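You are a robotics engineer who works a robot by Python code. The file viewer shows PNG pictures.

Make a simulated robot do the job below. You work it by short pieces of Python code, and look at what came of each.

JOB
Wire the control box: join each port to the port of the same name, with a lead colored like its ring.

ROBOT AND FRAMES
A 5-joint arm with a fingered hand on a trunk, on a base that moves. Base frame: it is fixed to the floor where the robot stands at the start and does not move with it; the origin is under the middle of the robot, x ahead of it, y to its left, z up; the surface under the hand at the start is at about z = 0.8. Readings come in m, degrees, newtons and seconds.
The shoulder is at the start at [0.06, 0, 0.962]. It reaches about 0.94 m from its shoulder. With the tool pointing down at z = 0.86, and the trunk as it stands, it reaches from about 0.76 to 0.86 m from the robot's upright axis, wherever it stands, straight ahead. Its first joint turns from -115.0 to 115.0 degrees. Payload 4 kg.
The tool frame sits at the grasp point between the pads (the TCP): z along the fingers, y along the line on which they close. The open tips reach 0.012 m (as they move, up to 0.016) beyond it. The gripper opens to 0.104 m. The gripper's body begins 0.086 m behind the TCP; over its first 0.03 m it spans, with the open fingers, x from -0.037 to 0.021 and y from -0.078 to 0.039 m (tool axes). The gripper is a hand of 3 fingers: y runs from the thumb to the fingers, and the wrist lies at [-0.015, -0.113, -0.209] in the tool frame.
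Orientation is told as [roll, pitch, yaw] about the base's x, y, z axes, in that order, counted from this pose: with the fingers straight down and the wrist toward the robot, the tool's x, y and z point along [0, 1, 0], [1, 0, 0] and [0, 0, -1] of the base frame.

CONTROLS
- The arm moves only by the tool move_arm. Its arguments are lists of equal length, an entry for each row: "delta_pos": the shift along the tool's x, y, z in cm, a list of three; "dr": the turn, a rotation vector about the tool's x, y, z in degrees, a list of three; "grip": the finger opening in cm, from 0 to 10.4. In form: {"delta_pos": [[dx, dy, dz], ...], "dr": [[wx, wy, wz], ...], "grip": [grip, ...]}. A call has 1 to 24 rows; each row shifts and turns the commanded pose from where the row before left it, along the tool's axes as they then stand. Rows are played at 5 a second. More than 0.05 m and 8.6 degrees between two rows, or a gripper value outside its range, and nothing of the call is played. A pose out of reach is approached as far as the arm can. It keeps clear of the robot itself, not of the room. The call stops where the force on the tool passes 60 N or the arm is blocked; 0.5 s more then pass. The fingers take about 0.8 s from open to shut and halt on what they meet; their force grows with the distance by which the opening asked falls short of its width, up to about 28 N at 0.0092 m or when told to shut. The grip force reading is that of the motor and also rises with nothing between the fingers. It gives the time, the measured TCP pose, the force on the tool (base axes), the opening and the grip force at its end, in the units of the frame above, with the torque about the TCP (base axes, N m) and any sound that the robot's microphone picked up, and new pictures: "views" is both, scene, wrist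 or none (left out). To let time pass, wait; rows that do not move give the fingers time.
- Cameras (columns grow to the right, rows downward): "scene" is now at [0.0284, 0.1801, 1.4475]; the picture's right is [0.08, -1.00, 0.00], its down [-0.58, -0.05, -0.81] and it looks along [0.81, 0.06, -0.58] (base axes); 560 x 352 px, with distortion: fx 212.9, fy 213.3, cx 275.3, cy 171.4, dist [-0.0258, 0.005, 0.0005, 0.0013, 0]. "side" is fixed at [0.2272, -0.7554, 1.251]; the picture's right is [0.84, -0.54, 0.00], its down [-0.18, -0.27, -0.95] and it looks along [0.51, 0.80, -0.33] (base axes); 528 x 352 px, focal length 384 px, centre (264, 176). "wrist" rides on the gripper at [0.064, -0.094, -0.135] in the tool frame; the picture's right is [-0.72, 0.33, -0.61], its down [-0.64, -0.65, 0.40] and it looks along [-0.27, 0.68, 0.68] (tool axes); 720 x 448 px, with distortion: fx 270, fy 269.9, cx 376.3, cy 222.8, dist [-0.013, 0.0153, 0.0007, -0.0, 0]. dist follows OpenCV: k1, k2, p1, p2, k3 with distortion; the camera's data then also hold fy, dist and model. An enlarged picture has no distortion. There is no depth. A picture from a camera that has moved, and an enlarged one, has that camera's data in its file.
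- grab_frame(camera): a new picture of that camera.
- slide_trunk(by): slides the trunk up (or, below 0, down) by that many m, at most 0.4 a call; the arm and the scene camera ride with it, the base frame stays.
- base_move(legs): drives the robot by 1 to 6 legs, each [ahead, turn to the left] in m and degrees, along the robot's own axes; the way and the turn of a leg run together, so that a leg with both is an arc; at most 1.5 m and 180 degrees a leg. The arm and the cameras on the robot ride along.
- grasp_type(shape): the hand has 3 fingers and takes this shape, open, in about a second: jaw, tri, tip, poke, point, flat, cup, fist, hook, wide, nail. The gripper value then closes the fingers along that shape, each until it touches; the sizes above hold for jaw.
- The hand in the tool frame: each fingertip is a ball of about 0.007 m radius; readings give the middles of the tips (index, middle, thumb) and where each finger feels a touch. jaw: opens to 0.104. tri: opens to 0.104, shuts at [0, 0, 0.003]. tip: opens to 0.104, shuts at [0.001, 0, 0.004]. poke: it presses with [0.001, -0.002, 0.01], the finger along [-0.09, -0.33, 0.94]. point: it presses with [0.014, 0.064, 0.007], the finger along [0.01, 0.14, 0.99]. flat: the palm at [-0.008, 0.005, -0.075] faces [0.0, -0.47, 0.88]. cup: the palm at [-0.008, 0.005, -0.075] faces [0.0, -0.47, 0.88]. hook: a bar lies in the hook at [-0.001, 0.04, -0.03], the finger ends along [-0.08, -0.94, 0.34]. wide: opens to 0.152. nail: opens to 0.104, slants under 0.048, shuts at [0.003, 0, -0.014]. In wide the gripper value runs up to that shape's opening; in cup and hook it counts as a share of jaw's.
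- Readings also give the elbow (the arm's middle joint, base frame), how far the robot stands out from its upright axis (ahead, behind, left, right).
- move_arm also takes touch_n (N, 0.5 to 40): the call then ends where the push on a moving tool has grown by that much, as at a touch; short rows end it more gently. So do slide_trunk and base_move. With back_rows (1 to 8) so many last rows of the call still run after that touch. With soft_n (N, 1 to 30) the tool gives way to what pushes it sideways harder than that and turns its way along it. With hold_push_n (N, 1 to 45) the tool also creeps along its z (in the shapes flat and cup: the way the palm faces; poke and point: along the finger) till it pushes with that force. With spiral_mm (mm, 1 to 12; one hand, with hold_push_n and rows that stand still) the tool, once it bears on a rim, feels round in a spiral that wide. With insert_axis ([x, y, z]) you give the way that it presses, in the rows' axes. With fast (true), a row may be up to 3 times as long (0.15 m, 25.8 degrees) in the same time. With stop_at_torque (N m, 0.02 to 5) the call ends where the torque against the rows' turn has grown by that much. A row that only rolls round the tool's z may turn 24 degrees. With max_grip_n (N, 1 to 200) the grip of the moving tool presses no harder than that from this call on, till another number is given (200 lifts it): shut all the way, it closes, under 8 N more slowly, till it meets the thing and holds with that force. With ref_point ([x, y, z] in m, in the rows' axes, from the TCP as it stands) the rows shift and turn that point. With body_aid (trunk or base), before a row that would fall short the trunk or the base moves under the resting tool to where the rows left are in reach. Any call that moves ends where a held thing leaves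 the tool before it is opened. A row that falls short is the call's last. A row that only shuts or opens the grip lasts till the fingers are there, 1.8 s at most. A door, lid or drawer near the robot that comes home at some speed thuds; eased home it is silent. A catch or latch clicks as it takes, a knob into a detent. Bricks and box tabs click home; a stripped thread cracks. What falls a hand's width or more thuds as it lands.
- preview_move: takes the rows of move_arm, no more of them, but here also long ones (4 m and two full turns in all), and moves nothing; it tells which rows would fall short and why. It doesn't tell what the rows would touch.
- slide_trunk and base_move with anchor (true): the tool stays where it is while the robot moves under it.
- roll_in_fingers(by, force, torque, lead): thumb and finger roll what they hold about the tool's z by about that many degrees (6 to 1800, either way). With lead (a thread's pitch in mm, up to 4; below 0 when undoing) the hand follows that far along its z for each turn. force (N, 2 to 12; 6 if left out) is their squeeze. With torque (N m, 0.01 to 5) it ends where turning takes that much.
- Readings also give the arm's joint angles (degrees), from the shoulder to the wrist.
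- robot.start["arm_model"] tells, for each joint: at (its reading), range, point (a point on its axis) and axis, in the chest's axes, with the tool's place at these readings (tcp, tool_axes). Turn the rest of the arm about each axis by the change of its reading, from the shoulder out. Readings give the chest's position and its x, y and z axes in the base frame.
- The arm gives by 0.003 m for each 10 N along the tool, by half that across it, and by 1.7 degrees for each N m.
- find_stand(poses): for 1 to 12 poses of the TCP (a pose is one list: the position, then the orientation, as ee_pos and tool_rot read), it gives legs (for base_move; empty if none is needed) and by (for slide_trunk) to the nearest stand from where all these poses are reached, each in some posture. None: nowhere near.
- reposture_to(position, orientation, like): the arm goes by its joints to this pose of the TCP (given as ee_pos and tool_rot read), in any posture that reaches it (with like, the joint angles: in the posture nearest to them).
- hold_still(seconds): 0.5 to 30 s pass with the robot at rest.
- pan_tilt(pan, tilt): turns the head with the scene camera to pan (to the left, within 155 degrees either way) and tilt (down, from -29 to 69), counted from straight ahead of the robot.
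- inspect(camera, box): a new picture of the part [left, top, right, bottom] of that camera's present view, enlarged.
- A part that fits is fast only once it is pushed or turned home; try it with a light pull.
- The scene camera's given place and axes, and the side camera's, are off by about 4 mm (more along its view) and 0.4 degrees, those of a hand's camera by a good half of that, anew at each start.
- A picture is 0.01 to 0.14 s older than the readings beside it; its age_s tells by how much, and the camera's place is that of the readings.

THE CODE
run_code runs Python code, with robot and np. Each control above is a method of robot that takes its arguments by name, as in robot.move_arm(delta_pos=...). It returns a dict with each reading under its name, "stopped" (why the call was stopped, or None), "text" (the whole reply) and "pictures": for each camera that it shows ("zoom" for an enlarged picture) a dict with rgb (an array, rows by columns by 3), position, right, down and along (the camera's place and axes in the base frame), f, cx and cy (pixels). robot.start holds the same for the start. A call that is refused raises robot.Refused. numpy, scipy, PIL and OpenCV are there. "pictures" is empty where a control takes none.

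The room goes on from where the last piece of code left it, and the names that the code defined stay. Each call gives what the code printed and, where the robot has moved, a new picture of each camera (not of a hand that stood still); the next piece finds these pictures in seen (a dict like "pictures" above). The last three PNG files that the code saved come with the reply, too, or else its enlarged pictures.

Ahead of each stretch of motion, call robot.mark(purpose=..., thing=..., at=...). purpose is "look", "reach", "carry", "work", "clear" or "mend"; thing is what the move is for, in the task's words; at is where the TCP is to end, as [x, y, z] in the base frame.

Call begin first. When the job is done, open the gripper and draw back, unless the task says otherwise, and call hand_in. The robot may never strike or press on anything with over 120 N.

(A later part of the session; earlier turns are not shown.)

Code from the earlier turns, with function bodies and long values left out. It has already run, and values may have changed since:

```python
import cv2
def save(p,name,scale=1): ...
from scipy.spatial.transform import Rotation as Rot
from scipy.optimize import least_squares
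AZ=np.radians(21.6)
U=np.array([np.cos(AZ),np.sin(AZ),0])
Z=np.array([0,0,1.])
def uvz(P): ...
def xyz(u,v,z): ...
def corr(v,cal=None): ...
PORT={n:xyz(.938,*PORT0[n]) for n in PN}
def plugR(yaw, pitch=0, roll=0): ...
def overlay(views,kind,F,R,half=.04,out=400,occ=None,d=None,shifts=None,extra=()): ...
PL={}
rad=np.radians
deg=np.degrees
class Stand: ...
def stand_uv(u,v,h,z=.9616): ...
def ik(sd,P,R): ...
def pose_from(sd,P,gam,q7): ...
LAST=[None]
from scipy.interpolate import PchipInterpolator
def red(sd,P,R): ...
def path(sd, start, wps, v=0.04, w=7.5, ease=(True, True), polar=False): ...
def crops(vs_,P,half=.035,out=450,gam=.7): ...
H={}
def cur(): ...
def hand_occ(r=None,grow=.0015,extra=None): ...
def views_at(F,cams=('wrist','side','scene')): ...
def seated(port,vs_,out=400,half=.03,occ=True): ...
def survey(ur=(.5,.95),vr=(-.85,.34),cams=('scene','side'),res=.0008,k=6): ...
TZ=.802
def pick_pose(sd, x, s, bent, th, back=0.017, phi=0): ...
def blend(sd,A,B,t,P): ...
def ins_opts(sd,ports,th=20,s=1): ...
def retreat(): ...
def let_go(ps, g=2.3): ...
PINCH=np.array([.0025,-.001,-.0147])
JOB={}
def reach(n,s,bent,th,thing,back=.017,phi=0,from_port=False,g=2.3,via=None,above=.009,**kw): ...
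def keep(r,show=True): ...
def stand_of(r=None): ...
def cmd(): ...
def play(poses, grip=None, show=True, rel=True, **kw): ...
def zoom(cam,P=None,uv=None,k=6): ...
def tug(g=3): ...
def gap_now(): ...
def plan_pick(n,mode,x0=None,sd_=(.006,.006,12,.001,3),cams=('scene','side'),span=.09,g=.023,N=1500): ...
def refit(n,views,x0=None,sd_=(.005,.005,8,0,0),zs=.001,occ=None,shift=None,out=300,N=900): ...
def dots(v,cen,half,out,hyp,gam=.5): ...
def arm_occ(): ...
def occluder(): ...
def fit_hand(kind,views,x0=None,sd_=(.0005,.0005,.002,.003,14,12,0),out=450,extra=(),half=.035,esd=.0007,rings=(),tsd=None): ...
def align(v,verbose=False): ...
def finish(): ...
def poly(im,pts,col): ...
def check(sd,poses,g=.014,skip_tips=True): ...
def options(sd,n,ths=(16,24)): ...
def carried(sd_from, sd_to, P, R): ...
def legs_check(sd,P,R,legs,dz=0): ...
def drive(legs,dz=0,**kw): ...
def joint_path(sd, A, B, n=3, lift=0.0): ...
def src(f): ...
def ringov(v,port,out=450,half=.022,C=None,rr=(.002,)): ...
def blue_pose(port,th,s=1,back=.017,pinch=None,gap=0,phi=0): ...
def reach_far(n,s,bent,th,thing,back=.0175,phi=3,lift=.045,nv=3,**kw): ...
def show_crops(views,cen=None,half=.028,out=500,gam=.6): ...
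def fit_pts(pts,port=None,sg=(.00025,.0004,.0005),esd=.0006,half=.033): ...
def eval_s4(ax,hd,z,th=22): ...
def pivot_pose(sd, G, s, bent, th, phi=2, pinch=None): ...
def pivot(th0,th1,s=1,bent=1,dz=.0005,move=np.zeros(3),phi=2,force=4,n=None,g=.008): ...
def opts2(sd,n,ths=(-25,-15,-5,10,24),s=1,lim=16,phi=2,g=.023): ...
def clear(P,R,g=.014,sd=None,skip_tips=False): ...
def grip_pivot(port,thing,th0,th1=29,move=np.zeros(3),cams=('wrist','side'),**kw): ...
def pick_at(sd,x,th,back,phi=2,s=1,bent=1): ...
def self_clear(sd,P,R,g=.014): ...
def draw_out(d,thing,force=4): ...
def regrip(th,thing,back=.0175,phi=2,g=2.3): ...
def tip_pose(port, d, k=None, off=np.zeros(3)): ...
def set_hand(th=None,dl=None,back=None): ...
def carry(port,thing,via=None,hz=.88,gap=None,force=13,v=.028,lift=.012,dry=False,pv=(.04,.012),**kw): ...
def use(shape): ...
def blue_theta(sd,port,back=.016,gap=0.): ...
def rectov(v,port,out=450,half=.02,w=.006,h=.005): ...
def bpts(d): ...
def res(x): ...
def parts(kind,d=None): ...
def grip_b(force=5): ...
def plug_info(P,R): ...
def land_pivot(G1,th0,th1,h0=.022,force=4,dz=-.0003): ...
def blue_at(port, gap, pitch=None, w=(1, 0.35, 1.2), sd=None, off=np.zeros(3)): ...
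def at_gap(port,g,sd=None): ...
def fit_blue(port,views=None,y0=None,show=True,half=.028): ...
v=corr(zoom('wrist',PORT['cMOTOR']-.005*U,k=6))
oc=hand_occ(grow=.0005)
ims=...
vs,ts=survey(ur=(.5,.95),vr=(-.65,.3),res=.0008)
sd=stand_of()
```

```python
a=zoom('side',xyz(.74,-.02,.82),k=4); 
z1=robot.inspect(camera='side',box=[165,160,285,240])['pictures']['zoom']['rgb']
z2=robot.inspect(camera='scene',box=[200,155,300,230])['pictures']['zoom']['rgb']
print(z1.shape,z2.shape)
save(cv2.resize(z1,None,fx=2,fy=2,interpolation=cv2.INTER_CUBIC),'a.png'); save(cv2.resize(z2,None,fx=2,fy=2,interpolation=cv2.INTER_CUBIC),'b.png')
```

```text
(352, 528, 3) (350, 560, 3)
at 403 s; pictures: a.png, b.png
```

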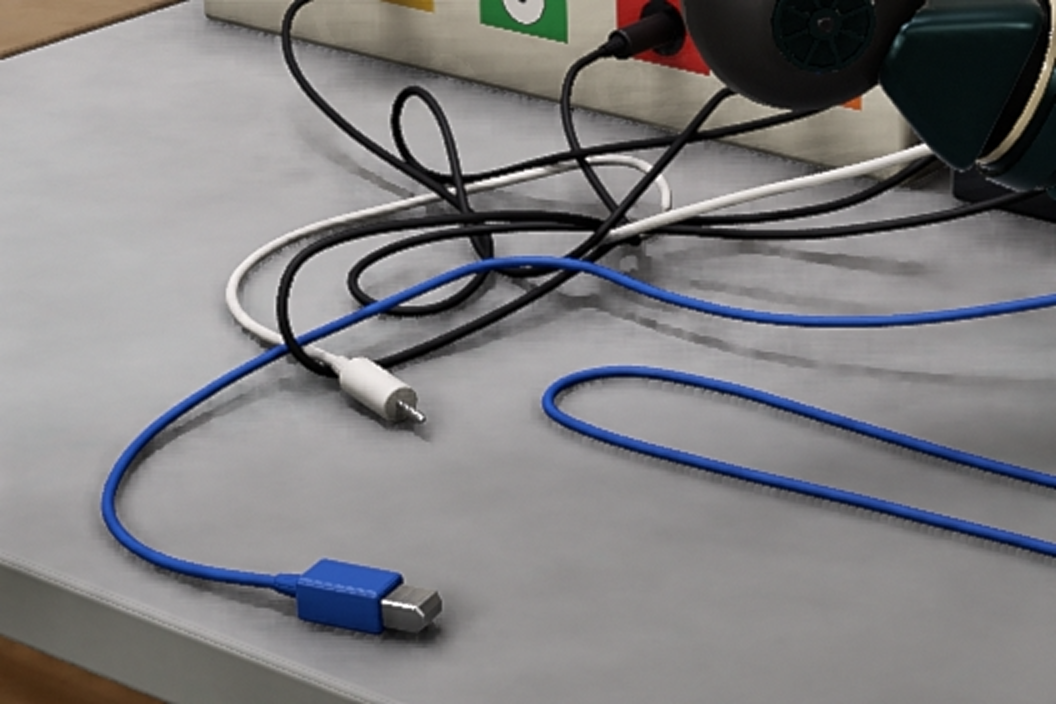

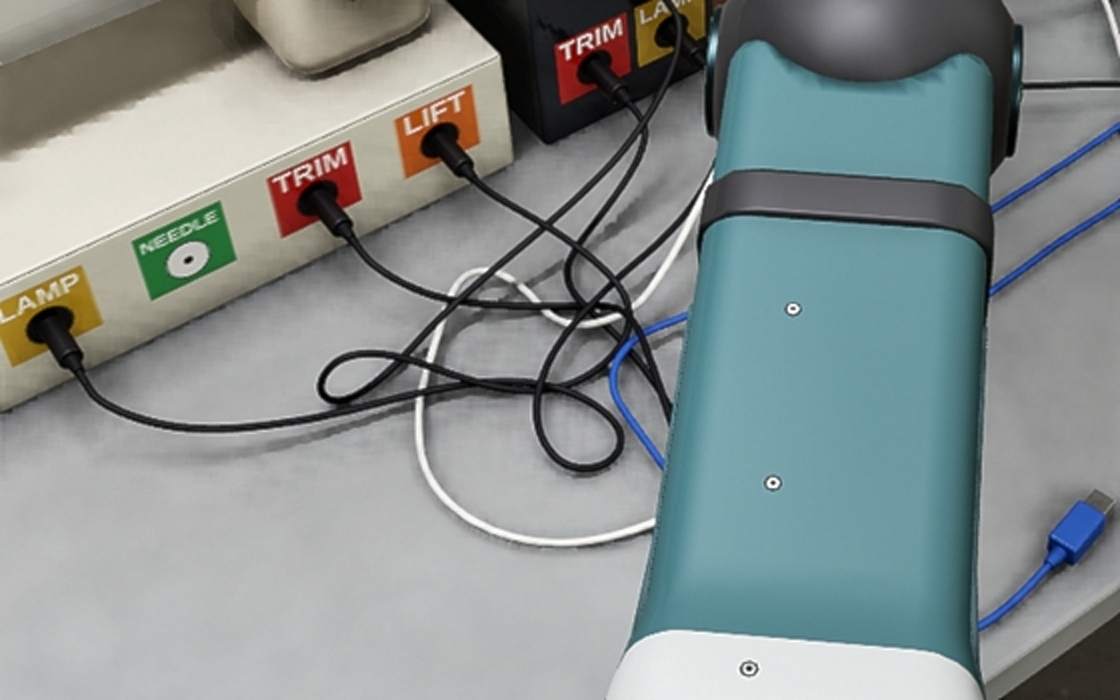

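```python
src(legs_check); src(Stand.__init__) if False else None
def stands_along(sd,legs,n=10):
    s=sd; out=[]
    for d,a in legs:
        for i in range(n):
            h=s.hd+a/n/2; s=Stand(s.xy+d/n*np.array([np.cos(rad(h)),np.sin(rad(h))]),s.hd+a/n,s.z); out.append(s)
    return out
def base_clear(s):
    hx=np.array([np.cos(rad(s.hd)),np.sin(rad(s.hd)),0]); hy=np.cross(Z,hx); O=np.r_[s.xy,0]; o=uvz(O); leg=9
    body=uvz(np.array([O+x*hx+y*hy for x in(-.09,0,.09) for y in(-.326,.326)]))
    for lv in ((.285,.41),(-.91,-.785)): leg=min(leg,np.hypot(np.maximum(0,np.maximum(.545-body[:,0],body[:,0]-.585)),np.maximum(0,np.maximum(lv[0]-body[:,1],body[:,1]-lv[1]))).min(),np.hypot(.545-o[0],np.clip(o[1],*lv)-o[1])-.286)
    return min(leg,.512-max((O+x*hx+y*hy)@U for x in(-.27,-.04) for y in(-.15,.15)))
def find_legs(sd,S,hds,cmin=.03,top=5):
    res=[]
    for hd in hds:
        tot=hd-(sd.hd-deg(AZ))
        for a1 in np.arange(-120,121,10):
            for mode in (0,1):
                # mode 0: two arcs; mode 1: turn on the spot, then arc, closed by a second turn
                if mode==0: mk=lambda x:[[x[0],a1],[x[1],tot-a1]]
                else: mk=lambda x:[[0,a1],[x[0],x[1]*100],[0,tot-a1-x[1]*100]]
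                f=lambda x:uvz(stands_along(sd,mk(x),4)[-1].S)[:2]-S
                o=least_squares(f,[.1,.1])
                if o.cost>1e-7: continue
                L=mk(o.x); c=min(base_clear(s) for s in stands_along(sd,L)); cost=sum(abs(d)/.3+abs(a)/60 +.4 for d,a in L)
                if c>cmin and cost<12: res.append((round(cost,2),round(c,3),hd,np.round(L,3).tolist()))
    res.sort(); 
    for r in res[:top]: print(r)
    return res
res=find_legs(sd,np.array([.362,.028]),[-50,-40,-30,-20,-10,0,10,20],top=12)
```

```text
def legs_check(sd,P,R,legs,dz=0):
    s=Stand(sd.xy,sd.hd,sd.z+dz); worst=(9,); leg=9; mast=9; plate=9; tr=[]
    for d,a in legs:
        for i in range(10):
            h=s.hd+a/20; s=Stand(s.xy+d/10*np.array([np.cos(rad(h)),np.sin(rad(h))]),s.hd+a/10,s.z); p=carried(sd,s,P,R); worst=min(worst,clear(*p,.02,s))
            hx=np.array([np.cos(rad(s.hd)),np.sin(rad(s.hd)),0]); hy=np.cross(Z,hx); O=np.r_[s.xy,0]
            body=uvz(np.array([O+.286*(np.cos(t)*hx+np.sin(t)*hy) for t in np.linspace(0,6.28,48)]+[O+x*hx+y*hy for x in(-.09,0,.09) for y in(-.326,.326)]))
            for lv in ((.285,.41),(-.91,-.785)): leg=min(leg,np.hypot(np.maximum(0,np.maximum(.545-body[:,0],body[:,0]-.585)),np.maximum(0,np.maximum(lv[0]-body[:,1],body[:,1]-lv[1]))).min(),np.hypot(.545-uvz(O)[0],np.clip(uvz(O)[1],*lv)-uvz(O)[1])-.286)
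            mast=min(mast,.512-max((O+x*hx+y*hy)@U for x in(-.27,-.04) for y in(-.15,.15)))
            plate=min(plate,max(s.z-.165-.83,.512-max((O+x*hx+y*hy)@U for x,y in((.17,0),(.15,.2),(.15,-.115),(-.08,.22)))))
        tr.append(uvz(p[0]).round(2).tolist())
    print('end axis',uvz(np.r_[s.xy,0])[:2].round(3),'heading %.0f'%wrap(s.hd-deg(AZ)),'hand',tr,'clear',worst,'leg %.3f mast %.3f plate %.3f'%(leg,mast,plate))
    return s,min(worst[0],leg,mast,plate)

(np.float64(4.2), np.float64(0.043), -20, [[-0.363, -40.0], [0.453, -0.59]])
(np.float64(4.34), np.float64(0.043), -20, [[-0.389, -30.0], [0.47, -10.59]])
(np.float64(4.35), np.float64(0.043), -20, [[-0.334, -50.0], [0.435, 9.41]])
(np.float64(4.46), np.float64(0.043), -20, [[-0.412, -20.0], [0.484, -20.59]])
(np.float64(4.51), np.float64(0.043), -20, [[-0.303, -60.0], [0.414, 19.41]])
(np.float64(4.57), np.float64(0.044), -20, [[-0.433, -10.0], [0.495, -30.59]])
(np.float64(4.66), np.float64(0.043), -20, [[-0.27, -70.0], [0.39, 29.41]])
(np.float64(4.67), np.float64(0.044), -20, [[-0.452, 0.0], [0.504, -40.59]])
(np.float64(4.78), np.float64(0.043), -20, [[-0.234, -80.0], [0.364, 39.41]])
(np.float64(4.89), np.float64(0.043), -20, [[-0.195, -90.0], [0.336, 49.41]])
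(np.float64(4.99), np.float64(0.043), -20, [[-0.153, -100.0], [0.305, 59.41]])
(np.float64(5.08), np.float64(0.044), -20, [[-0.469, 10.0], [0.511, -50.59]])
at 403 s; pictures: none, as the robot has not moved
```

```python
def find3(sd,S,P,R,hds,cmin=.025,top=8,anch=True):
    res=[]
    for hd in hds:
        tot=hd-(sd.hd-deg(AZ))
        for a1 in np.arange(-120,121,10):
          for a3 in (0,-60,-40,-20,20,40,60):
            mk=lambda x:[[x[0],a1],[x[1],tot-a1-a3]]+([[0,a3]] if a3 else [])
            o=least_squares(lambda x:uvz(stands_along(sd,mk(x),3)[-1].S)[:2]-S,[.1,.1],max_nfev=6)
            if o.cost>1e-7: continue
            L=mk(o.x); cost=sum(abs(d)/.2+abs(a)/60 +.4 for d,a in L)
            if cost>9: continue
            ss=stands_along(sd,L,8); c=min(base_clear(s) for s in ss)
            if c<cmin: continue
            mg=min(ik(s,P,R)['mg'] for s in ss) if anch else 99
            if mg>8: res.append((round(float(cost),2),round(float(c),3),round(float(mg)),hd,np.round(L,3).tolist()))
    res.sort()
    for r in res[:top]: print(r)
    return res
Ph=xyz(.58,-.13,.90); 
sL=stand_uv(.306,.048,-20,1.13); print(uvz(sL.S))
for th in (-25,-20,-15,-10):
    o=pick_pose(sL,PL['b1a'],1,-1,th,.019,0); print(th,o[2],red(sL,*o[:2])[3:],ik(sL,*o[:2])['q'].round())
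print(red(sd,*cur()))
```

```text
[0.3624 0.0275 1.13  ]
-25 8.791173081488227 [-43.6314 142.2338] [ 21.  46. 120.  58. 142.]
-20 4.918083241764399 [-41.37   148.8384] [ 20.  44. 122.  56. 149.]
-15 0.5648252284616925 [-39.5194 156.0029] [ 19.  43. 123.  53. 156.]
-10 -4.230707063705675 [-38.1412 163.6728] [ 18.  42. 124.  52. 164.]
[ 0.9581  0.0642  0.8459 63.8156 67.4288]
at 403 s; pictures: none, as the robot has not moved
```

```python
Ph=xyz(.58,-.14,.885); Rh=pose_from(sL,Ph,0,150); i=ik(sd,Ph,Rh); print(i['q'].round(),i['off'],i['mg'],uvz(i['W']).round(3), ik(sL,Ph,Rh)['q'].round(),self_clear(sL,Ph,Rh))
res=find3(sd,np.array([.362,.028]),Ph,Rh,[-40,-30,-20,-10,0,10])
```

```text
[ 74.  31. 116.  32. 135.] -1.8358619917576226e-15 30.8878063672436 [ 0.547 -0.12   1.12 ] [ 19.  12. 153.  15. 150.] 0.060377021683845844
at 403 s; pictures: none, as the robot has not moved
```

```python
Ph=xyz(.655,-.185,.885); Rh=pose_from(sL,Ph,0,150); i=ik(sd,Ph,Rh); print(i['q'].round(),i['off'],i['mg'],uvz(i['W']).round(3), ik(sL,Ph,Rh)['q'].round(),self_clear(sL,Ph,Rh))
res=find3(sd,np.array([.362,.028]),Ph,Rh,[-40,-30,-20,-10,0,10])
```

```text
[ 70.  41.  98.  41. 137.] -9.236502721789978e-16 35.11845228925006 [ 0.622 -0.166  1.12 ] [ 17.  21. 137.  22. 150.] 0.12824797604553326
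(5.68, 0.029, 10, -20, [[-0.108, -110.0], [0.271, 69.41]])
(5.74, 0.043, 10, -20, [[-0.152, -100.0], [0.305, 59.41]])
(5.77, 0.042, 10, -20, [[-0.233, -80.0], [0.364, 39.41]])
(5.77, 0.042, 10, -20, [[-0.194, -90.0], [0.335, 49.41]])
(6.84, 0.035, 8, 0, [[-0.106, -120.0], [0.291, 79.41], [0.0, 20.0]])
(6.95, 0.044, 8, 0, [[-0.157, -110.0], [0.329, 69.41], [0.0, 20.0]])
(6.97, 0.057, 10, -10, [[-0.182, -120.0], [0.355, 89.41]])
(7.03, 0.046, 8, 0, [[-0.204, -100.0], [0.364, 59.41], [0.0, 20.0]])
at 403 s; pictures: none, as the robot has not moved
```

```python
sd=stand_of(); P,R=cur(); w=retreat(); m=xyz(.79,-.255,.895)
ps=path(sd,(P,R),w+[blend(sd,w[-1],(Ph,Rh),.35,m),(Ph,Rh)],w=8); mg,cl=check(sd,ps,.024); print(clear(P,R,.024,sd,True))
assert mg>1 and cl>0
robot.mark(purpose='clear',thing='let go of the blue plug in the control box MOTOR port',at=Ph.round(3).tolist())
r=let_go(ps,2.4)
im=seated('cMOTOR',views_at(PORT['cMOTOR']-.015*U,('side',)),out=400); save(im,'a.png')
```

```text
rows 17 margin 35 clear (0.0161, 'cMOTOR', 'thumb2') at row 0 body 0.191 end q [ 70.  41.  98.  41. 137.]
(0.0077, 'cMOTOR', 'thumb2')
t 407.5 stop:  | uvz [ 0.6552 -0.1853  0.8856] F [-1.   0.3  0.4] w 0.024 ff 0.0 q [70, 41, 98, 42, 137] {}
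at 407 s; pictures: scene, wrist, side, a.png
```

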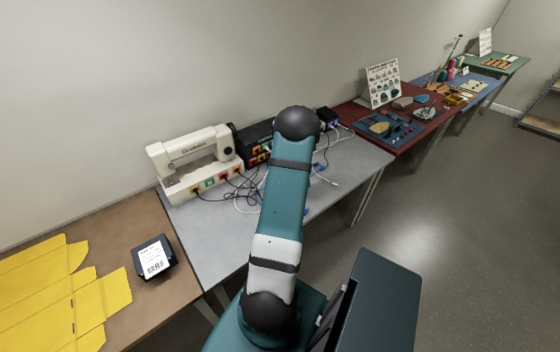

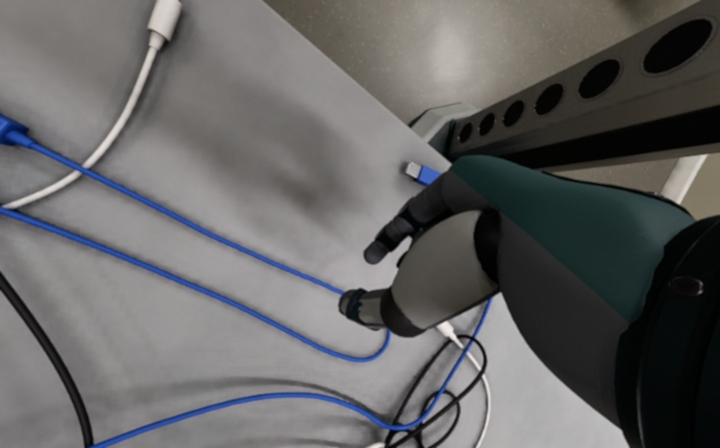

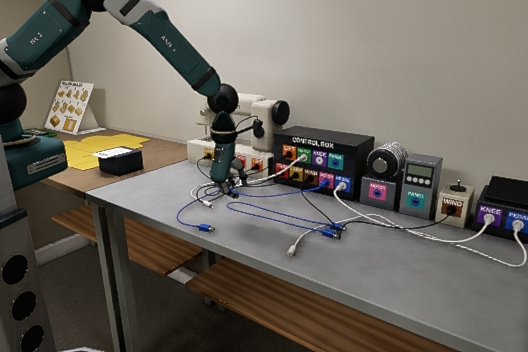

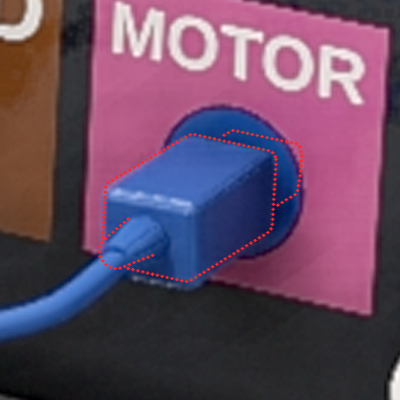

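```python
z1=robot.inspect(camera='wrist',box=[340,290,540,448])['pictures']['zoom']['rgb']; save(z1,'a.png')
robot.mark(purpose='reach',thing='free end of the blue MOTOR lead (bring the base to it)',at=Ph.round(3).tolist())
drive([[-0.152,-100.],[0.305,59.41]],anchor=True); print(LAST[0].get('stopped'),uvz(cur()[0]).round(3))
```

```text
end axis [0.307 0.048] heading -20 hand [[-0.34, -0.08, 0.89], [0.37, -0.52, 0.89]] clear (0.0627, 'table', 'index0') leg 0.042 mast 0.191 plate 0.134
t 430.8 stop:  | uvz [ 0.6561 -0.1888  0.8855] F [-0.1  0.1 -0.1] w 0.024 ff 0.0 q [13, 20, 138, 22, 151] {}
axis [0.305 0.039] heading -22.3 shoulder [0.361 0.016 1.129] out [0.441, 0.286, 0.326, 0.326]
None [ 0.656 -0.189  0.885]
at 431 s; pictures: scene, wrist, side, a.png
```

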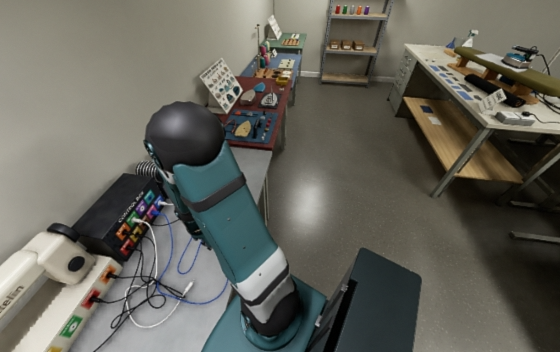

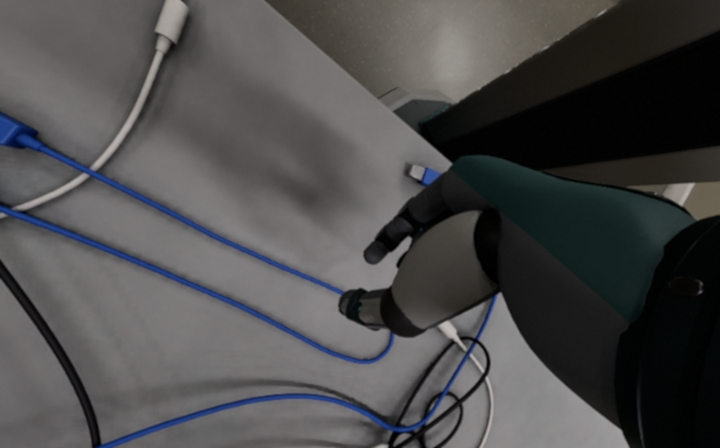

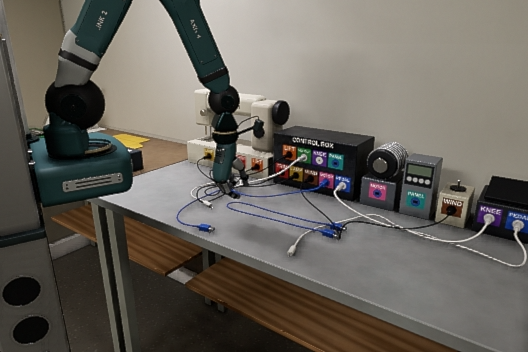

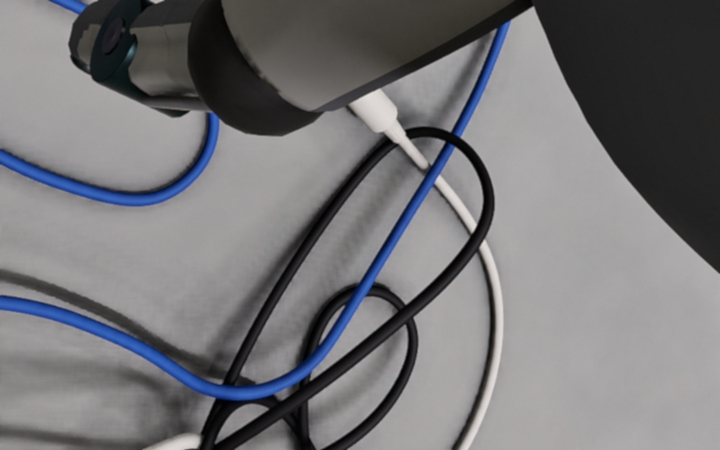

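```python
robot.mark(purpose='look',thing='the free plugs and the ports',at=cur()[0].round(3).tolist())
keep(robot.pan_tilt(pan=5,tilt=50),False)
sd=stand_of()
for p in ('dMOTOR','dPANEL'):
    o=blue_theta(sd,p); print('  ',p,None if o is None else (round(o[0]),round(ik(sd,*o[1:])['mg']),clear(*o[1:],.015,sd,True)))
c=xyz(.555,-.155,TZ+.006); vs=[corr(zoom(cam,c,k=6 if cam!='wrist' else 5)) for cam in ('side','wrist','scene')]
im=refit('b1a',vs[:2],x0=[.553,-.168,-80,TZ,0],sd_=(.008,.008,15,0,0),occ=hand_occ(grow=.0005),N=2500,out=400)
save(np.hstack([im,crops([vs[2]],c,half=.05,out=400)]),'a.png')
```

```text
dMOTOR (53, 59, (0.0151, 'motor', 'thumb2'))
   dPANEL (41, 65, (0.0129, 'panel', 'index3'))
b1a [  0.5518  -0.168  -75.4761   0.8017  -0.7132] [('side', 182, 0.88), ('wrist', 87, 0.7)] moved [-1.2  0. ]
at 433 s; pictures: scene, wrist, side, a.png
```

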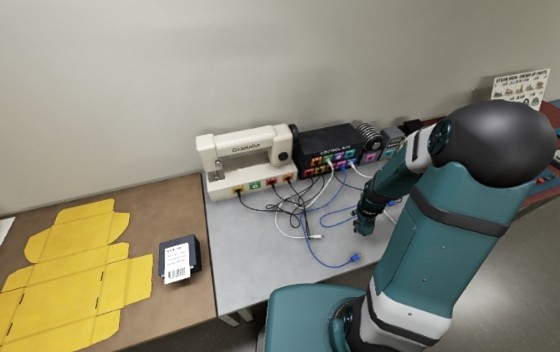

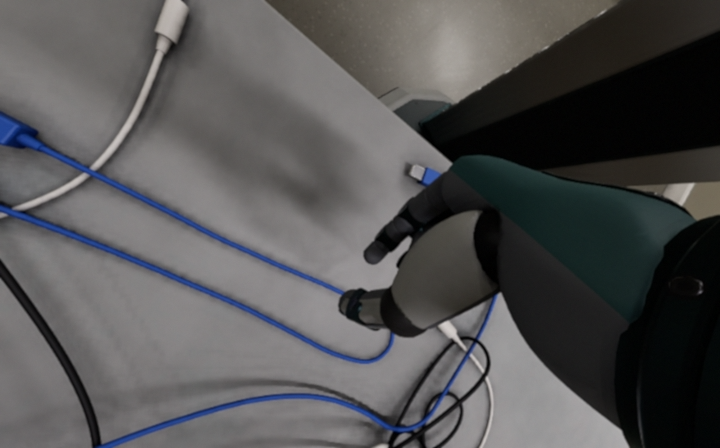

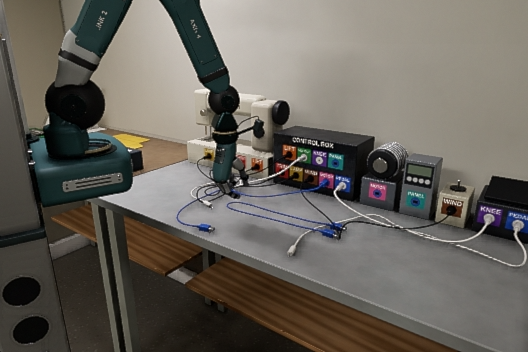

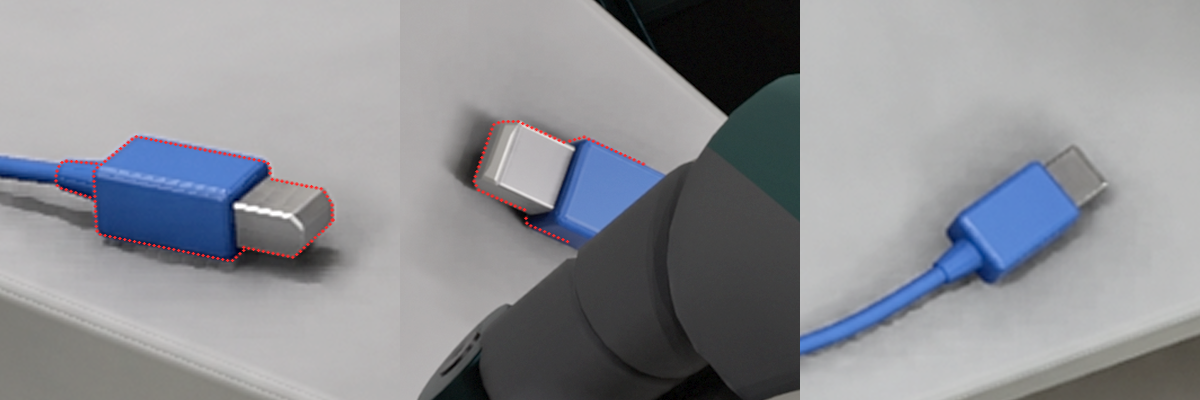

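```python
vs[2]=corr(zoom('scene',c,k=6)); im=refit('b1a',[vs[2],vs[0],vs[1]],sd_=(.002,.002,4,0,0),occ=hand_occ(grow=.0005),out=300)
for s in (1,-1):
  for b in (1,-1):
    for th in (-60,-55,-50,-45,-40,-30,-20,0,20,30,40,50,60):
        o=pick_pose(sd,PL['b1a'],s,b,th,.019,0)
        if o is not None and abs(o[2])<20: print(s,b,th,'dl %.1f'%o[2],red(sd,*o[:2])[3:].round(),ik(sd,*o[:2])['q'].round(),'body %.3f'%self_clear(sd,*o[:2]),clear(*o[:2],.028,sd,True))
save(im,'a.png')
```

```text
b1a [  0.552   -0.1679 -76.2479   0.8018  -0.5973] [('scene', 151, 0.85), ('side', 181, 0.85), ('wrist', 86, 0.76)] moved [0.2 0. ]
1 -1 -60 dl -13.3 [-66. 109.] [ 26.  62. 101.  83. 109.] body 0.144 (0.0026, 'table', 'index3')
1 -1 -55 dl -14.4 [-63. 113.] [ 26.  59. 105.  79. 113.] body 0.140 (0.0039, 'table', 'index3')
1 -1 -50 dl -15.9 [-59. 117.] [ 25.  56. 108.  75. 117.] body 0.135 (0.005, 'table', 'index3')
1 -1 -45 dl -17.6 [-56. 121.] [ 25.  53. 111.  71. 121.] body 0.129 (0.0061, 'table', 'index3')
1 -1 -40 dl -19.7 [-52. 126.] [ 24.  51. 114.  67. 126.] body 0.122 (0.0072, 'table', 'thumb2')
-1 1 30 dl -18.5 [ 46. -44.] [ 16.  53. 165. -85. -44.] body -0.058 (0.0084, 'table', 'thumb2')
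-1 1 40 dl -10.1 [ 52. -54.] [  15.   64.  165. -100.  -54.] body -0.058 (0.0072, 'table', 'thumb2')
-1 1 50 dl -3.9 [ 59. -63.] [  13.   75.  162. -116.  -63.] body -0.058 (0.005, 'table', 'index3')
-1 1 60 dl 0.5 [ 66. -71.] [  12.   85.  158. -130.  -71.] body -0.048 (0.0026, 'table', 'index3')
at 433 s; pictures: a.png
```

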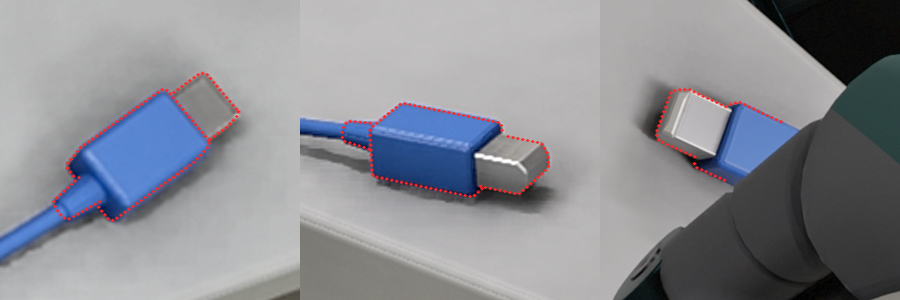

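```python
for uv in ((.62,-.28),(.64,-.31),(.65,-.34),(.63,-.44),(.62,-.48),(.79,-.27),(.80,-.22)):
    for z in (1.13,1.2):
        s_=Stand(sd.xy,sd.hd,z); o=pivot_pose(s_,xyz(*uv,.809),1,1,62,0); i=ik(s_,*o[:2]); print(uv,z,'yaw %.0f'%o[2],i['q'].round(),'mg %.0f'%i['mg'],'body %.3f'%self_clear(s_,*o[:2]),clear(*o[:2],.015,s_,True))
vs,ts=survey(ur=(.5,.95),vr=(-.65,.3),res=.0008,cams=('scene','side'))
save(np.vstack(ts),'a.png')
```

```text
(0.62, -0.28) 1.13 yaw -14 [  32.   70.  143. -101.   72.] mg 4 body 0.008 (0.0027, 'table', 'thumb2')
(0.62, -0.28) 1.2 yaw -14 [  32.   82.  132. -103.   72.] mg 12 body 0.039 (0.0027, 'table', 'thumb2')
(0.64, -0.31) 1.13 yaw -14 [ 33.  67. 139. -94.  72.] mg 8 body 0.029 (0.0027, 'table', 'thumb2')
(0.64, -0.31) 1.2 yaw -14 [ 33.  80. 129. -96.  72.] mg 18 body 0.059 (0.0027, 'table', 'thumb2')
(0.65, -0.34) 1.13 yaw -15 [ 34.  65. 135. -88.  72.] mg 12 body 0.049 (0.0027, 'table', 'thumb2')
(0.65, -0.34) 1.2 yaw -15 [ 34.  78. 125. -91.  72.] mg 22 body 0.075 (0.0027, 'table', 'thumb2')
(0.63, -0.44) 1.13 yaw -23 [ 42.  63. 125. -76.  72.] mg 22 body 0.104 (0.0027, 'table', 'thumb2')
(0.63, -0.44) 1.2 yaw -23 [ 42.  75. 116. -79.  72.] mg 31 body 0.115 (0.0027, 'table', 'thumb2')
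(0.62, -0.48) 1.13 yaw -26 [ 44.  63. 120. -71.  72.] mg 27 body 0.126 (0.0027, 'table', 'thumb2')
(0.62, -0.48) 1.2 yaw -26 [ 44.  75. 111. -74.  72.] mg 36 body 0.132 (0.0027, 'table', 'thumb2')
(0.79, -0.27) 1.13 yaw 2 [ 16.  63. 127. -78.  72.] mg 20 body 0.126 (0.0027, 'table', 'thumb2')
(0.79, -0.27) 1.2 yaw 2 [ 16.  76. 118. -81.  72.] mg 29 body 0.142 (0.0027, 'table', 'thumb2')
(0.8, -0.22) 1.13 yaw 8 [ 11.  63. 130. -81.  72.] mg 17 body 0.116 (0.0027, 'table', 'thumb2')
(0.8, -0.22) 1.2 yaw 8 [ 11.  76. 120. -84.  72.] mg 27 body 0.137 (0.0027, 'table', 'thumb2')
at 433 s; pictures: a.png
```

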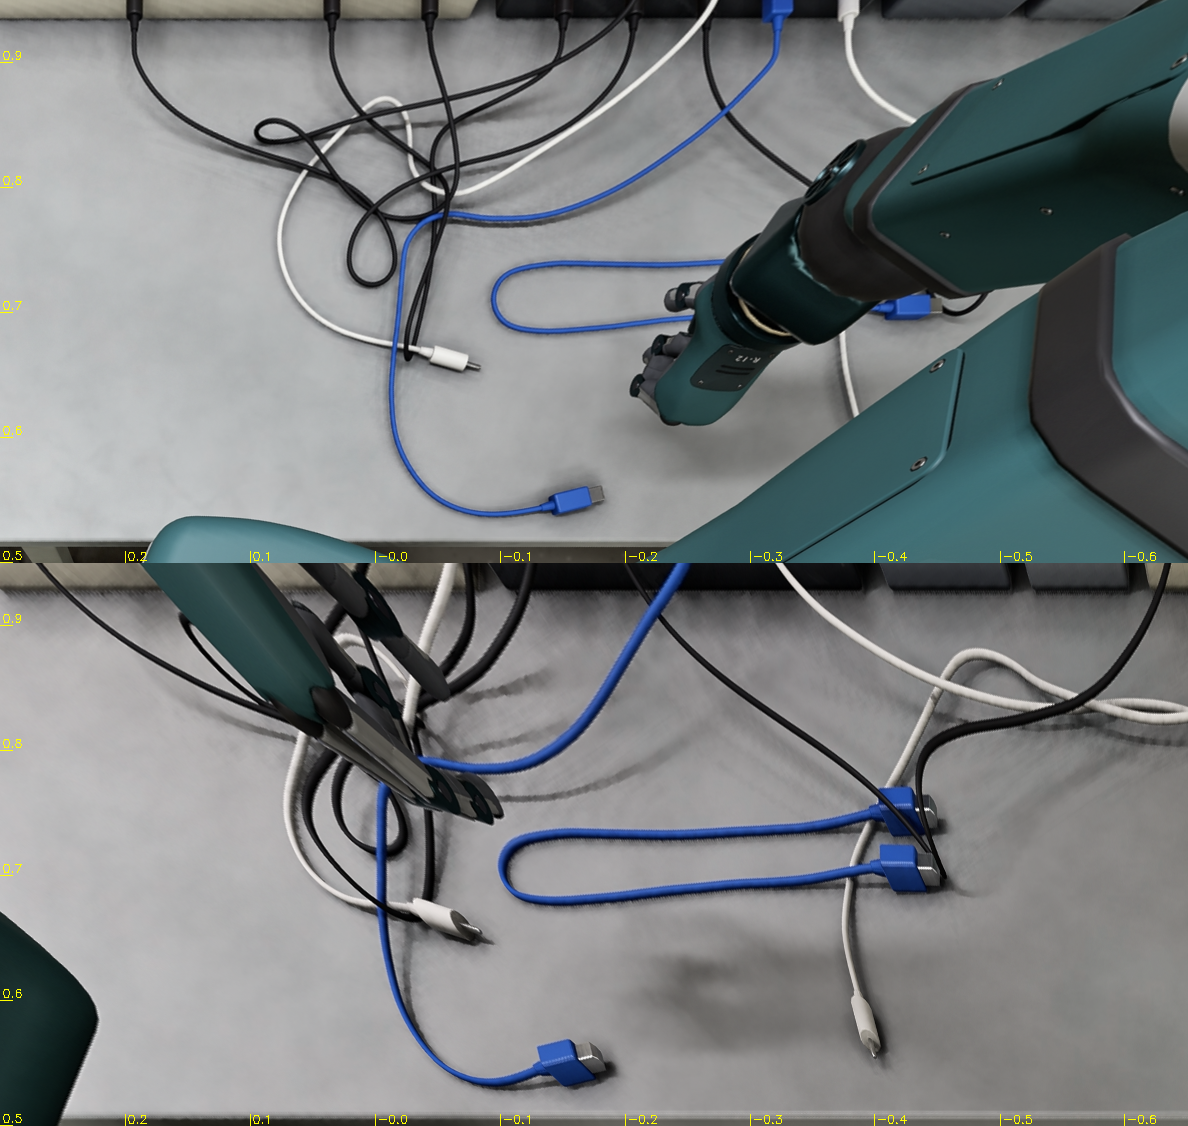

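```python
sd=stand_of(); P,R=cur()
Pg,Rg,dl=pick_pose(sd,PL['b1a'],1,-1,-44,.018,0); print(dl)
m=xyz(.595,-.165,.865)
im=reach('b1a',1,-1,-44,'free end of the blue MOTOR lead',back=.018,phi=0,g=3.0,via=[],above=.011,w=8.2); save(im,'a.png')
```

```text
-18.147291148460972
rows 11 margin 10 clear (0.0174, 'table', 'index3') at row 10 body 0.110 end q [ 25.  51. 112.  72. 122.]
t 435.2 stop:  | uvz [ 0.5469 -0.1524  0.8223] F [-0.1  0.7  0.1] w 0.0289 ff 0.0 q [25, 51, 112, 72, 122] {}
b1a [  0.5536  -0.1706 -75.8505   0.8021   0.0832] [('wrist', 119, 0.83)] moved [ 1.6 -2.7]
to go mm [  2.2  -2.4 -11. ] dl -19 turn 0.3
at 435 s; pictures: scene, wrist, side, a.png
```

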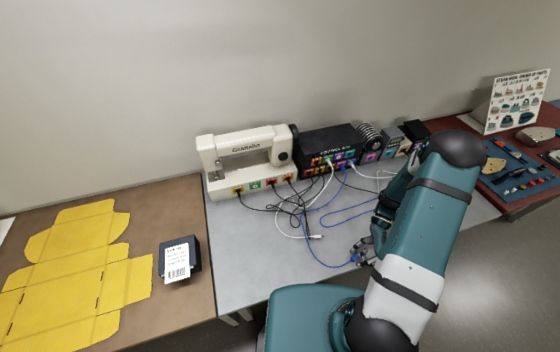

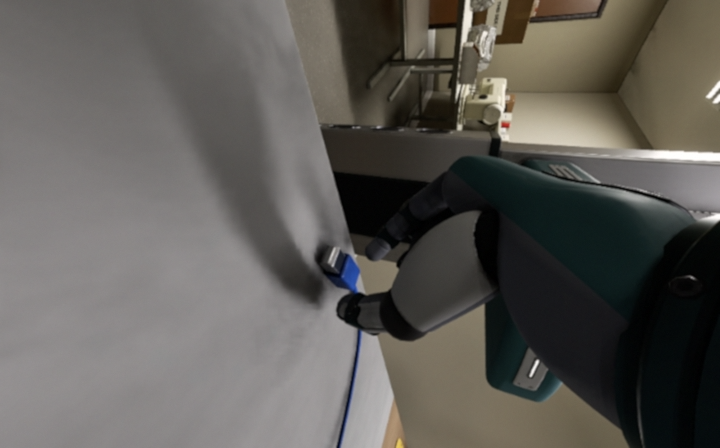

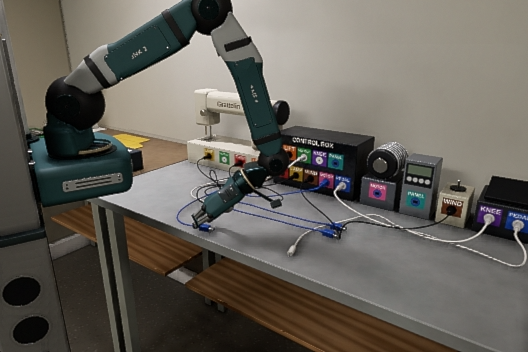

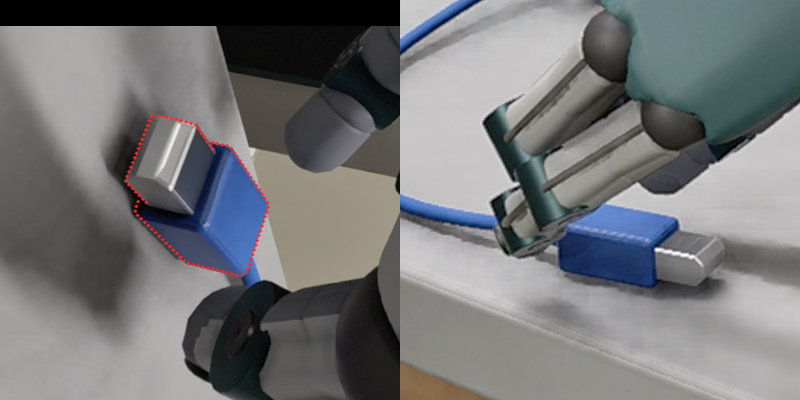

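```python
PL['b1a'][:3]=[.5524,-.1686,-76.]
im=grip_b(force=5); save(im,'a.png'); print(LAST[0].get('touch'),plug_info(*cur()))
```

```text
dl -18.5
down: stopped in row 7: th [0.808  0.8091] [[0.0025, 0.0247, 0.0119], None, None] [ 0.3 -0.  -0.6]
t 437.8 stop:  | uvz [ 0.5482 -0.1529  0.811 ] F [-0.3  0.2  1.4] w 0.0132 ff 0.6 q [25, 53, 111, 71, 122] {'mean force': [0.07, -0.05, 1.02], 'touch': [[0.0008, 0.0141, 0.0104], None, [0.0015, -0.0119, 0.0055]]}
[[0.0, 0.0145, 0.0047], [-0.0093, -0.0039, -0.0464], [0.0005, -0.015, 0.0028]]
in hand: off [-1.4 -0. ] back 18.4 th -43.3 dl -15.0 roll 1.3 [('wrist', 90, 0.83), ('side', 115, 0.7)] e [-1.   0.7 -0.1]
[[0.0008, 0.0141, 0.0104], None, [0.0015, -0.0119, 0.0055]] yaw -79 pitch -1 roll 1 low 0.801
at 438 s; pictures: scene, wrist, side, a.png
```

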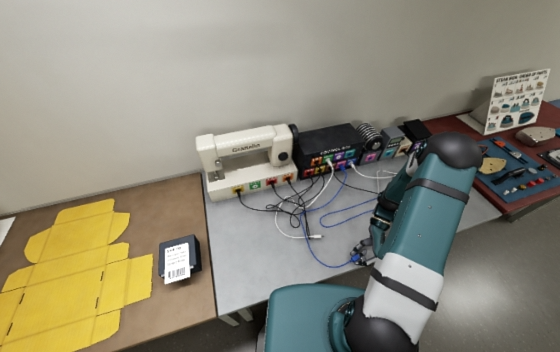

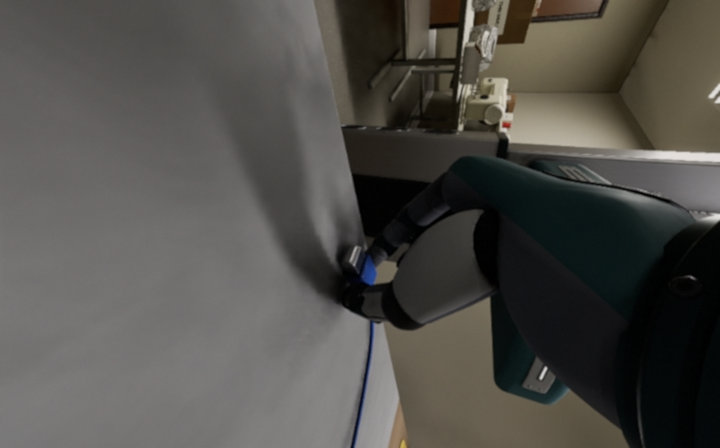

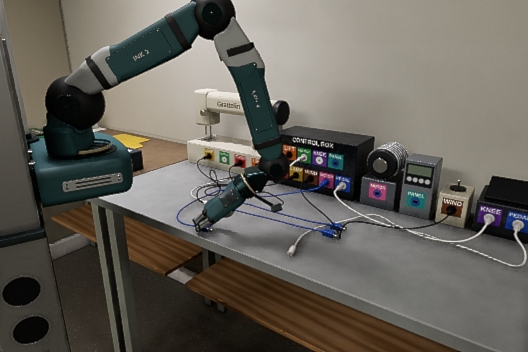

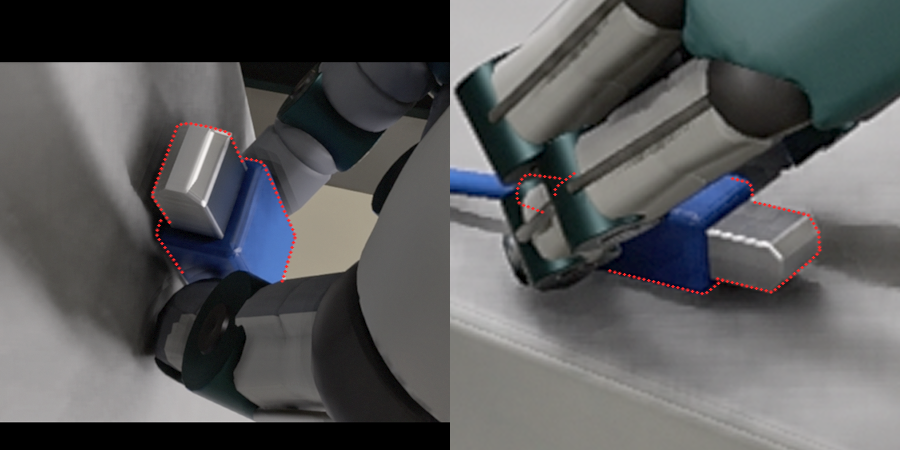

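```python
def swing(G1,th1,keys=None,w=6.5,v=.03,hop=.001,dz=-.0003,dry=False,force=5,tmove=(0,.75)):
    sd=stand_of(); P,R=cur(); G0=P+R@PINCH; k0=red(sd,P,R)[3:]
    lv=lambda th:red(sd,*pivot_pose(sd,G1,1,1,th,0)[:2])[3:]
    K=np.array([k0,[k0[0]*.45,k0[1]*.68+lv(th1)[1]*.32],[20,70],lv(th1-13)+[-1,1.5],lv(th1-6),lv(th1)]) if keys is None else np.array([k0]+keys+[lv(th1-6),lv(th1)])
    d=np.r_[0,np.cumsum(np.linalg.norm(np.diff(K,axis=0),axis=1))]; f=PchipInterpolator(d/d[-1],K)
    def pose(t):
        s=np.clip((t-tmove[0])/(tmove[1]-tmove[0]),0,1); s=s*s*(3-2*s); G=G0*(1-s)+G1*s; k=f(t); Pp=G.copy()
        for _ in range(4):
            Rr=pose_from(sd,Pp,*k); G[2]=G1[2]+dz+.0145*abs(Rr[2,1])+(hop-dz)*np.clip((1-t)/.15,0,1); Pp=G-Rr@PINCH
        return Pp,pose_from(sd,Pp,*k)
    ts=np.linspace(0,1,80); X=[pose(t) for t in ts]; Rs=Rot.from_matrix([x[1] for x in X]); Ps=np.array([x[0] for x in X])
    c=np.r_[0,np.cumsum(np.maximum(np.linalg.norm(np.diff(Ps,axis=0),axis=1)/v,deg((Rs[:-1].inv()*Rs[1:]).magnitude())/w))]
    for n in range(3,99):
        wt=np.minimum(1,(np.arange(n)+1)/2.5)*np.minimum(1,(np.arange(n)[::-1]+1)/4)
        if wt.sum()>=c[-1]: break
    ps=[pose(t) for t in np.interp(np.cumsum(wt)/wt.sum()*c[-1],c,ts)]; mg,cl=check(sd,ps,.015)
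    if dry:
        for p in ps:
            i=ik(sd,*p); x=uvz(p[1][:,0]); print(uvz(p[0]+p[1]@PINCH).round(3),i['q'].round(),'roll %.0f'%deg(np.arcsin(p[1][2,1])),'yaw %.0f'%deg(np.arctan2(*uvz(np.cross(p[1][:,1],Z))[1::-1])),clear(*p,.015,sd,True),'%.3f'%self_clear(sd,*p))
    return ps
G1=xyz(.648,-.328,.809); ps=swing(G1,61,dry=True)
```

```text
rows 24 margin 7 clear (0.0026, 'table', 'thumb2') at row 23 body 0.039 end q [ 33.  64. 137. -89.  72.]
[ 0.549 -0.152  0.811] [ 25.  51. 113.  68. 121.] roll -2 yaw 86 (0.0075, 'table', 'index3') 0.126
[ 0.55  -0.154  0.812] [ 25.  48. 116.  63. 119.] roll -7 yaw 87 (0.0074, 'table', 'index3') 0.123
[ 0.553 -0.16   0.813] [ 26.  45. 120.  57. 116.] roll -12 yaw 89 (0.0072, 'table', 'index3') 0.121
[ 0.558 -0.169  0.814] [ 27.  42. 122.  52. 113.] roll -18 yaw 92 (0.0069, 'table', 'index3') 0.123
[ 0.565 -0.181  0.816] [ 28.  40. 124.  46. 109.] roll -23 yaw 95 (0.0067, 'table', 'index3') 0.129
[ 0.573 -0.195  0.817] [ 29.  38. 126.  41. 106.] roll -27 yaw 99 (0.0065, 'table', 'index3') 0.138
[ 0.582 -0.21   0.817] [ 29.  37. 127.  36. 102.] roll -31 yaw 104 (0.0064, 'table', 'index3') 0.143
[ 0.591 -0.226  0.818] [ 30.  36. 127.  31.  97.] roll -34 yaw 111 (0.0063, 'table', 'index3') 0.142
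[ 0.6   -0.243  0.819] [ 31.  36. 127.  26.  92.] roll -36 yaw 118 (0.0063, 'table', 'index3') 0.141
[ 0.609 -0.259  0.819] [ 31.  35. 127.  22.  87.] roll -37 yaw 126 (0.0065, 'table', 'index3') 0.141
[ 0.618 -0.274  0.819] [ 32.  36. 127.  17.  83.] roll -37 yaw 134 (0.0068, 'table', 'index3') 0.141
[ 0.626 -0.288  0.818] [ 32.  36. 127.  12.  78.] roll -36 yaw 141 (0.0072, 'table', 'index3') 0.141
[ 0.633 -0.302  0.818] [ 33.  36. 127.   5.  74.] roll -33 yaw 148 (0.0078, 'table', 'index3') 0.139
[ 0.64  -0.313  0.817] [ 33.  37. 129.  -2.  71.] roll -30 yaw 154 (0.0084, 'table', 'index3') 0.136
[ 0.644 -0.322  0.816] [ 33.  38. 131. -11.  69.] roll -26 yaw 158 (0.0089, 'table', 'index3') 0.131
[ 0.647 -0.327  0.815] [ 33.  39. 133. -21.  67.] roll -22 yaw 162 (0.0094, 'table', 'index3') 0.125
[ 0.648 -0.328  0.814] [ 33.  41. 136. -32.  66.] roll -18 yaw 165 (0.0098, 'table', 'index3') 0.106
[ 0.648 -0.328  0.813] [ 33.  44. 138. -43.  65.] roll -13 yaw 167 (0.0101, 'table', 'index3') 0.087
[ 0.648 -0.328  0.812] [ 33.  48. 139. -55.  64.] roll -8 yaw 168 (0.0103, 'table', 'index3') 0.069
[ 0.648 -0.328  0.811] [ 33.  52. 140. -66.  63.] roll -3 yaw 169 (0.0084, 'table', 'thumb2') 0.054
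[ 0.648 -0.328  0.809] [ 33.  58. 139. -77.  65.] roll -0 yaw 168 (0.0051, 'table', 'thumb2') 0.042
[ 0.648 -0.328  0.809] [ 33.  61. 138. -83.  68.] roll 0 yaw 167 (0.0038, 'table', 'thumb2') 0.039
[ 0.648 -0.328  0.809] [ 33.  63. 138. -87.  70.] roll 0 yaw 166 (0.003, 'table', 'thumb2') 0.039
[ 0.648 -0.328  0.809] [ 33.  64. 137. -89.  72.] roll 0 yaw 165 (0.0026, 'table', 'thumb2') 0.040
at 438 s; pictures: none, as the robot has not moved
```

```python
robot.mark(purpose='carry',thing='blue plug to the device MOTOR port',at=blue_theta(sd,'dMOTOR')[1].round(3).tolist())
P,R=cur(); r=play([(P+.0012*Z,R)],0,max_grip_n=9); print(r['fingertips'])
if r['finger_force']>2.5 and r['gripper_width']>.009:
    ps=swing(G1,61); r=play(ps,0,max_grip_n=8); print(r['fingertips'])
    H['x'][4]=55; H['x'][5]=-3
    P,R=cur(); JOB['views']=views_at(P+R@PINCH,('wrist','side','scene'))
    im=fit_hand('b',JOB['views'],sd_=(.0005,.0005,.001,.003,8,8,4),out=450); print(plug_info(*cur())); save(im,'a.png')
```

```text
t 438.9 stop:  | uvz [ 0.5481 -0.1522  0.8125] F [ 0.3 -0.7 -0.5] w 0.011 ff 3.9 q [24, 53, 111, 71, 122] {'touch': [[0.0004, 0.0096, 0.005], None, [0.0013, -0.0077, 0.0016]]}
[[0.001, 0.0135, 0.0048], [-0.0087, -0.0039, -0.0537], [0.0014, -0.0134, 0.003]]
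rows 24 margin 7 clear (0.0026, 'table', 'thumb2') at row 23 body 0.039 end q [ 33.  64. 137. -89.  72.]
t 444.2 stop:  | uvz [ 0.6463 -0.3276  0.8094] F [ 0.7 -0.5  1.9] w 0.0089 ff 4.4 q [33, 64, 137, -89, 72] {'touch': [[0.0003, 0.0075, 0.0043], None, [0.0, -0.0085, 0.0029]]}
[[0.0012, 0.0097, 0.004], [-0.0087, -0.0021, -0.0594], [-0.0003, -0.0101, 0.0014]]
in hand: off [-0.8  0.4] back 15.8 th 55.2 dl 5.0 roll 0.4 [('wrist', 123, 0.89), ('side', 130, 0.65), ('scene', 124, 0.65)] e [ 0.5 -0.5  0.5]
yaw -19 pitch 6 roll 1 low 0.801
at 444 s; pictures: scene, wrist, side, a.png
```

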